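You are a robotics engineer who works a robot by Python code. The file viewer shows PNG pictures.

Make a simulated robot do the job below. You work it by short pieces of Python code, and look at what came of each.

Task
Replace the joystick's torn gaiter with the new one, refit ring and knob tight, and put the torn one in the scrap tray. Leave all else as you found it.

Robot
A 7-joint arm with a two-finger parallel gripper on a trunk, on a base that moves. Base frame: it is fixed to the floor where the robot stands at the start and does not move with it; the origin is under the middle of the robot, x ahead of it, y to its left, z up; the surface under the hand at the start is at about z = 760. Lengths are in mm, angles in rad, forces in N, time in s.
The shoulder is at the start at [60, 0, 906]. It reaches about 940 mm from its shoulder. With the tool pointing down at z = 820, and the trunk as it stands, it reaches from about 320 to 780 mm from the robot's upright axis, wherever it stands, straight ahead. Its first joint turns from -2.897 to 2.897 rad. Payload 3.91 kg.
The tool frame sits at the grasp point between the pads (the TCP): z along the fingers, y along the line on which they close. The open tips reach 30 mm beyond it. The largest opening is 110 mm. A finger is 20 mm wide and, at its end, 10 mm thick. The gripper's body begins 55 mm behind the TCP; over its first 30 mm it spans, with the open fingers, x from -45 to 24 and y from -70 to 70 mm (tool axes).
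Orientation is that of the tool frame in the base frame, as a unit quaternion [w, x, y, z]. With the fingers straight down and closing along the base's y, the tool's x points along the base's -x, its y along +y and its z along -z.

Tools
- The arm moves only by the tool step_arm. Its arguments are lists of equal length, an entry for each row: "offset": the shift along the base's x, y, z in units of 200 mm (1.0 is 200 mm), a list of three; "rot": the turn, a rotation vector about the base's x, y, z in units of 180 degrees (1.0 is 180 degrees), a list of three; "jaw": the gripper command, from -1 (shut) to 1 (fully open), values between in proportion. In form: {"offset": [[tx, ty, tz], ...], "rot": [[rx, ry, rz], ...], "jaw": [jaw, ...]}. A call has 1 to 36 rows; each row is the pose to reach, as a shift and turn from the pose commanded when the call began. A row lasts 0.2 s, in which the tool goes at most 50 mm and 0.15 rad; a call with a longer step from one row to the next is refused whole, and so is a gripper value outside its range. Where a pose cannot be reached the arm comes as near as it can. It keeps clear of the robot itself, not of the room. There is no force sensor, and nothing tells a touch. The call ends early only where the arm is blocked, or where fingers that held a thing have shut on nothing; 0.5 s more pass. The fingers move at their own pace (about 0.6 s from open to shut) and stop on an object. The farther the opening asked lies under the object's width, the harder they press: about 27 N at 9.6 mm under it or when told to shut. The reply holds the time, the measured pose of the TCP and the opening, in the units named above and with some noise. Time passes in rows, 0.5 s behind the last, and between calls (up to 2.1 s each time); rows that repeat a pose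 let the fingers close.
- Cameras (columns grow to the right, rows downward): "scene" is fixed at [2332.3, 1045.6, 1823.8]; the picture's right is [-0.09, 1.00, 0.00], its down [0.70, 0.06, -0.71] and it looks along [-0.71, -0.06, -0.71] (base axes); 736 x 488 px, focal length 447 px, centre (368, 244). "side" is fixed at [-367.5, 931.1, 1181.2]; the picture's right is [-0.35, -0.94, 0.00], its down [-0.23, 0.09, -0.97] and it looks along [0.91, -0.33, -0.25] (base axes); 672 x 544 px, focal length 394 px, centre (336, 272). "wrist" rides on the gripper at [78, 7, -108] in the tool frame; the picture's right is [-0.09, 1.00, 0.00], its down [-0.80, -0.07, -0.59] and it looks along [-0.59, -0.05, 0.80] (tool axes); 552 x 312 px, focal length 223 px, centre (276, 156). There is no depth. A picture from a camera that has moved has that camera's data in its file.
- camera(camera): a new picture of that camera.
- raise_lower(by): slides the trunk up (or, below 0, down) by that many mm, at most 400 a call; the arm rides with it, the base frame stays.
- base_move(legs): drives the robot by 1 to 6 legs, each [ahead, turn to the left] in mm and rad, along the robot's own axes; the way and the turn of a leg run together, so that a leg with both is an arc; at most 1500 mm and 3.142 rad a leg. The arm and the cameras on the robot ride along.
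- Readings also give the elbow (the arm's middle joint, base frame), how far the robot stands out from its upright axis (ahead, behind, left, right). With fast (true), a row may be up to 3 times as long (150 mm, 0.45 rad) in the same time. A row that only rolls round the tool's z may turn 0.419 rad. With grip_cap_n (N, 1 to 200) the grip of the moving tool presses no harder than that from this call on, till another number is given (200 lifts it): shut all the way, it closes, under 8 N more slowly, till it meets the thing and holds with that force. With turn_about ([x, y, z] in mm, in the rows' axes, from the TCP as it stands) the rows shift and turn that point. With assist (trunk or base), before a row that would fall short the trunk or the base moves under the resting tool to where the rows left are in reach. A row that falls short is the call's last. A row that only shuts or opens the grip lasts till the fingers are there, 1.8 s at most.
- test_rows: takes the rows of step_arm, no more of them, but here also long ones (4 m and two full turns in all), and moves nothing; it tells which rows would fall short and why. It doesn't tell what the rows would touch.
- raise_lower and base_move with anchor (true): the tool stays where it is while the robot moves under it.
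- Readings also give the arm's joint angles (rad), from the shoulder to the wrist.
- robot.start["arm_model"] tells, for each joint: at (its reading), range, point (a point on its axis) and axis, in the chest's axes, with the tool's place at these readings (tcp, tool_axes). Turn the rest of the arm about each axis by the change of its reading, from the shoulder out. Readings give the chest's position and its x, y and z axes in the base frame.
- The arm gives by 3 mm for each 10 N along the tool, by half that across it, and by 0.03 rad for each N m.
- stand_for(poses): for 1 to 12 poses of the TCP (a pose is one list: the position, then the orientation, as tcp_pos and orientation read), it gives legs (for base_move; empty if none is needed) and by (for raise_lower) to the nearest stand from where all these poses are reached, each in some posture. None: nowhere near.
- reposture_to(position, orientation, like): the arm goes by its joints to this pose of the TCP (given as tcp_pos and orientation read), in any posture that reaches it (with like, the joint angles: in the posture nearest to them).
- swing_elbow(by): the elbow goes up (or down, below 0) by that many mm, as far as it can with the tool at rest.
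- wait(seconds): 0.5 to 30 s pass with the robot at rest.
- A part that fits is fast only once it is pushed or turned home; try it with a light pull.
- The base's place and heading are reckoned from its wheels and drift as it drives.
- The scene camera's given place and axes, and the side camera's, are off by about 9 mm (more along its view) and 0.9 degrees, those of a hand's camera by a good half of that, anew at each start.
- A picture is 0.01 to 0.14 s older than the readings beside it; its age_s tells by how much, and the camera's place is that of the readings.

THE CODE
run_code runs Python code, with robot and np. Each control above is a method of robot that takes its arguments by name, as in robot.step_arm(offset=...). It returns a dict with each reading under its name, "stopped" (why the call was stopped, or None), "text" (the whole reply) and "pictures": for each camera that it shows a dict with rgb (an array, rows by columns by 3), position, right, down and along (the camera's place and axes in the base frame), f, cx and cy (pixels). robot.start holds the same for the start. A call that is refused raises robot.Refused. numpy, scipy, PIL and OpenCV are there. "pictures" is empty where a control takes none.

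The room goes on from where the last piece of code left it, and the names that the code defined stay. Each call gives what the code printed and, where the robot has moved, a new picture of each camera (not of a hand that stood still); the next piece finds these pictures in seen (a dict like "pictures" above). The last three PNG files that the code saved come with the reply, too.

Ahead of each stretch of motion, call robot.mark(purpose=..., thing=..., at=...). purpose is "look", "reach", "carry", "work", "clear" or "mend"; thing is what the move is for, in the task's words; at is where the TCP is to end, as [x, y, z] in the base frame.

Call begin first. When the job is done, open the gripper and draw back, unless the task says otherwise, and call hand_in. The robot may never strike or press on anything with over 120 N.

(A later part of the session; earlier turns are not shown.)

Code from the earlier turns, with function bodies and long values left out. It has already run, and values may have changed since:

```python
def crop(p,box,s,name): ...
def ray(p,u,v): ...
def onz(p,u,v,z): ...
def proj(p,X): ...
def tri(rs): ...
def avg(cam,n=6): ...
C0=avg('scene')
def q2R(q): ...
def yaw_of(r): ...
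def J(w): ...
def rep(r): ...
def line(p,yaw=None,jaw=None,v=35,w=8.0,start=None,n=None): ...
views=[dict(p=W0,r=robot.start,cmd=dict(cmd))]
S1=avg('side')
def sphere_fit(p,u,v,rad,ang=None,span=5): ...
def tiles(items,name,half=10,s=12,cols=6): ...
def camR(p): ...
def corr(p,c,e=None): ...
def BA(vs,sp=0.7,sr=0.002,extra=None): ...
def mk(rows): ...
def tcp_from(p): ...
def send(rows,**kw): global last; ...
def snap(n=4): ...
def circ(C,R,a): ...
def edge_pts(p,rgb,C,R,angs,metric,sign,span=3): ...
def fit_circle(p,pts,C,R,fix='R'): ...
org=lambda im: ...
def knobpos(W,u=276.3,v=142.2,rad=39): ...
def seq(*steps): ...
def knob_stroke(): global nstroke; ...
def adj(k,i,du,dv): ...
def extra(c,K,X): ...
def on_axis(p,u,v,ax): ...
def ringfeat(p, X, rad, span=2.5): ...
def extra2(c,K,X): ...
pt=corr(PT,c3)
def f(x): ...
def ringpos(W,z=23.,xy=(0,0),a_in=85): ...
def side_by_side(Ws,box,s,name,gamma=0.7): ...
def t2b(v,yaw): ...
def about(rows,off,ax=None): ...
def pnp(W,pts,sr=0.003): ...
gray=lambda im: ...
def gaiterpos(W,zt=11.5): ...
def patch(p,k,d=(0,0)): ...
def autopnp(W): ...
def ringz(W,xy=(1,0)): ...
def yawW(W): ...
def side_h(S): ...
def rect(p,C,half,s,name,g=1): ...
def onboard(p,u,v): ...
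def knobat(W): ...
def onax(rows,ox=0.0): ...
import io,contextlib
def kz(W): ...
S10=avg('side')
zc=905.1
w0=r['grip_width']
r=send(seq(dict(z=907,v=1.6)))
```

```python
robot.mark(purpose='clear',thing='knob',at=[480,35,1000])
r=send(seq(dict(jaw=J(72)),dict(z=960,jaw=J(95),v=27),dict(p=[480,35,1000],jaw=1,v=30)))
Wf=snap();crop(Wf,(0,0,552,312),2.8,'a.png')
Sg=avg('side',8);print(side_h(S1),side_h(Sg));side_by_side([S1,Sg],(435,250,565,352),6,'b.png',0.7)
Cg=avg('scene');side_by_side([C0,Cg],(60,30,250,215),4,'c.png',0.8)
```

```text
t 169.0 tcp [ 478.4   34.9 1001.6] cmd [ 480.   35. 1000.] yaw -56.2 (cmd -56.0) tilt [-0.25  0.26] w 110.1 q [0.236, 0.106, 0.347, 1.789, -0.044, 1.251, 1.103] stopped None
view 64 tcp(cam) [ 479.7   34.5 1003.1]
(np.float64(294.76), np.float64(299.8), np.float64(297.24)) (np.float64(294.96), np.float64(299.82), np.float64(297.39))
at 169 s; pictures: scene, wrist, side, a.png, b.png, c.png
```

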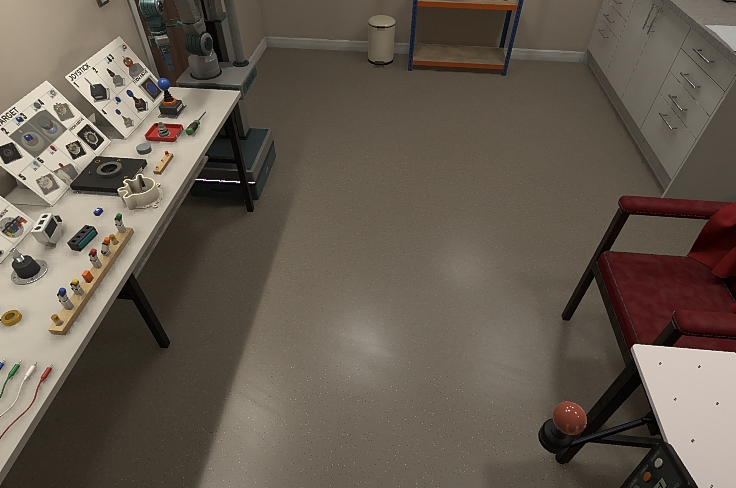

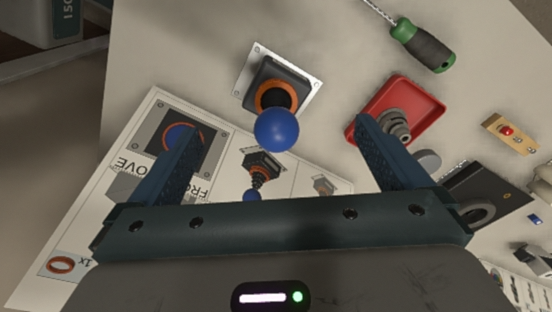

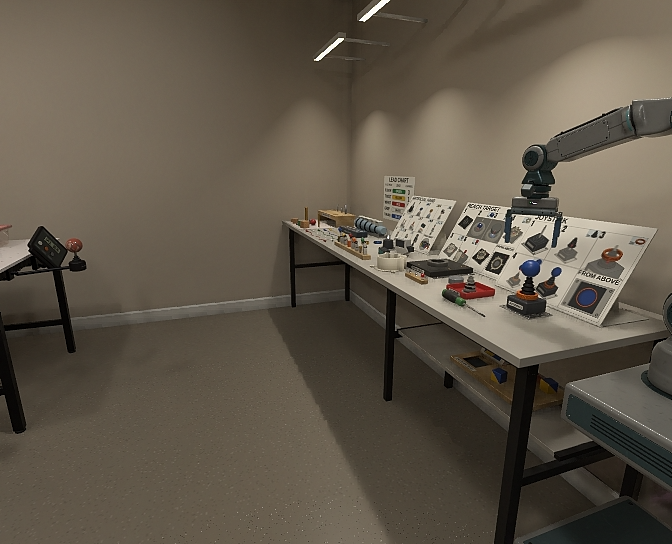

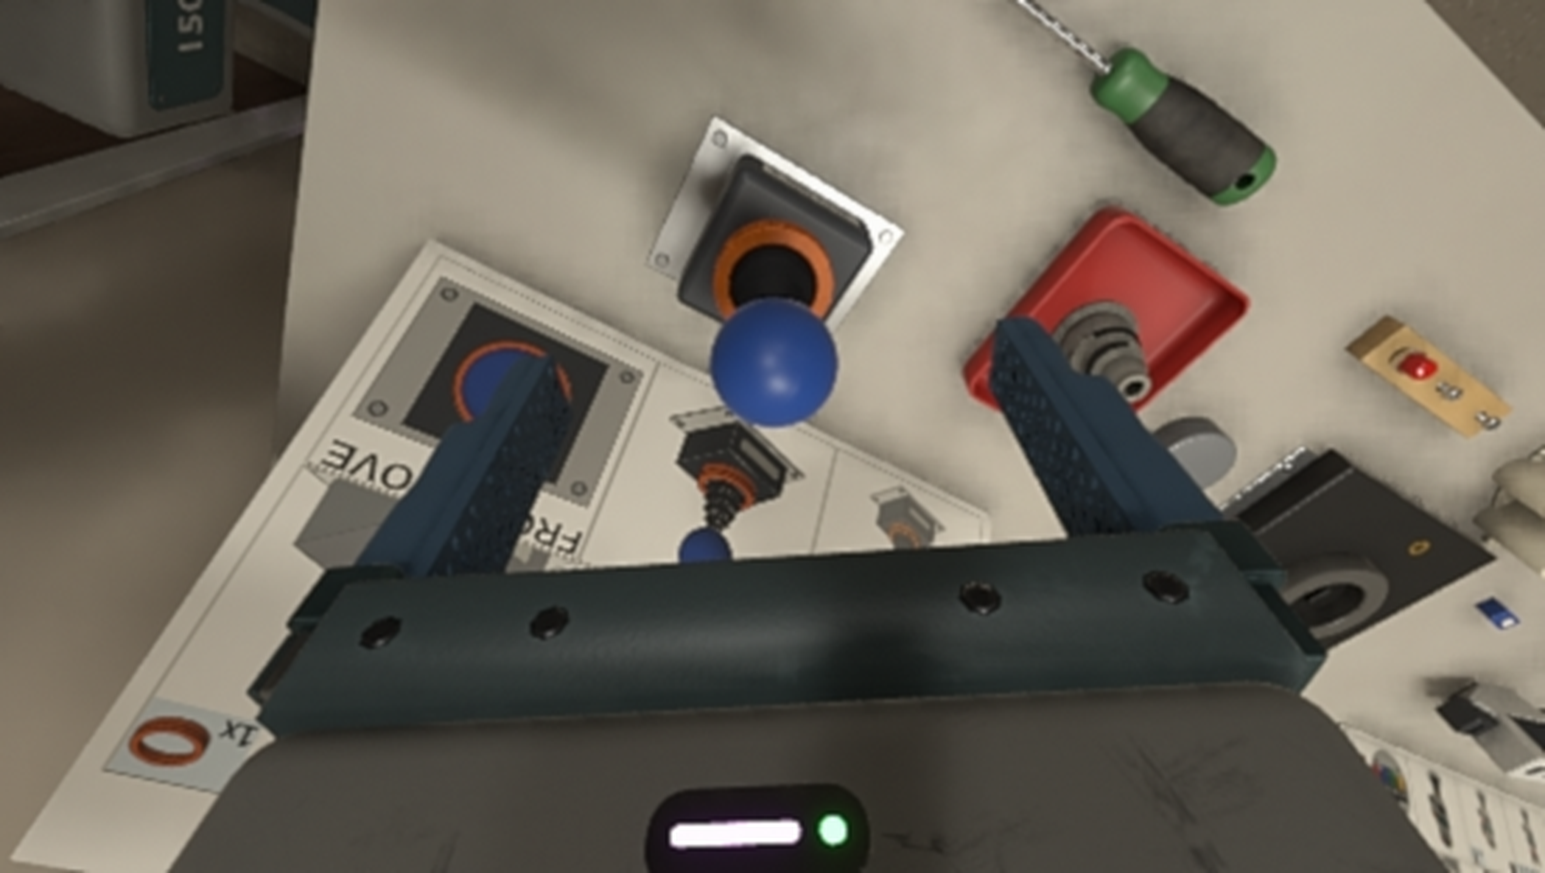

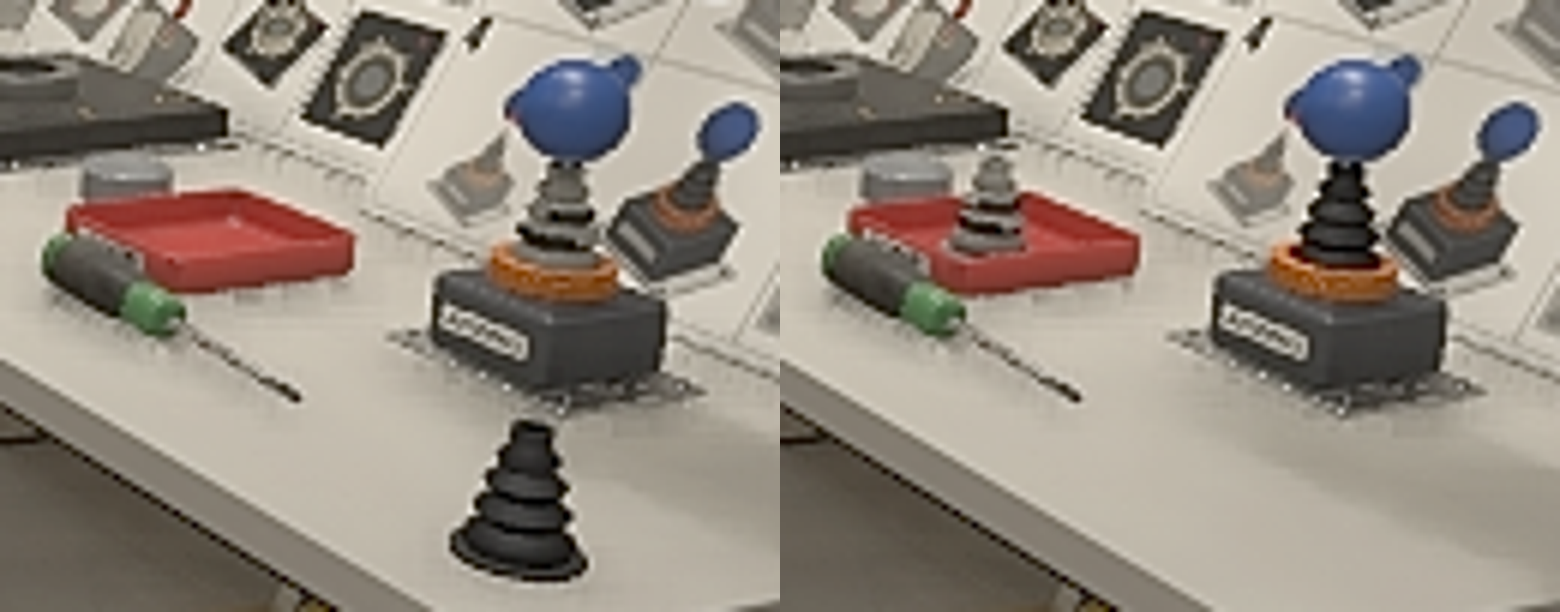

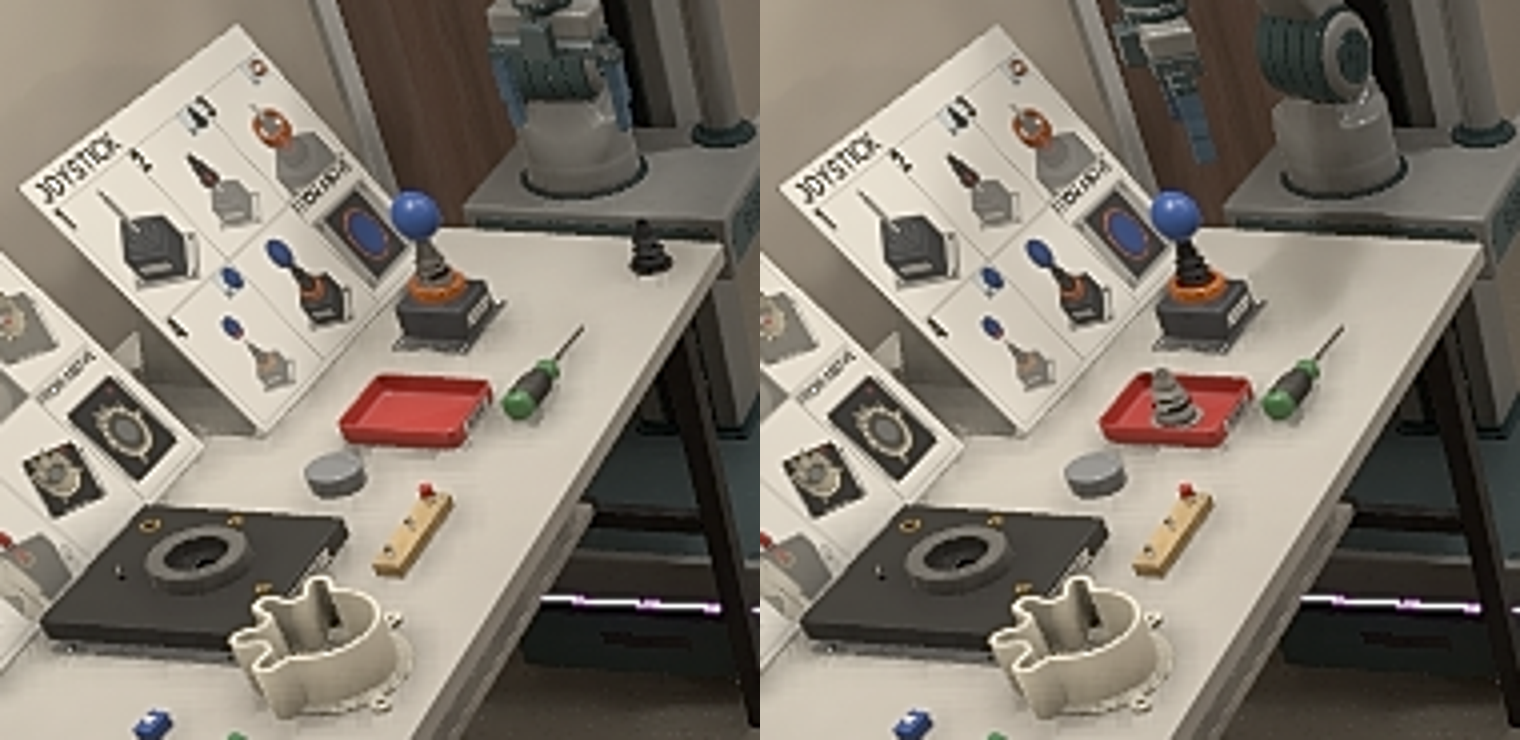

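Request:
hand_in()

```text
Handed in.
```

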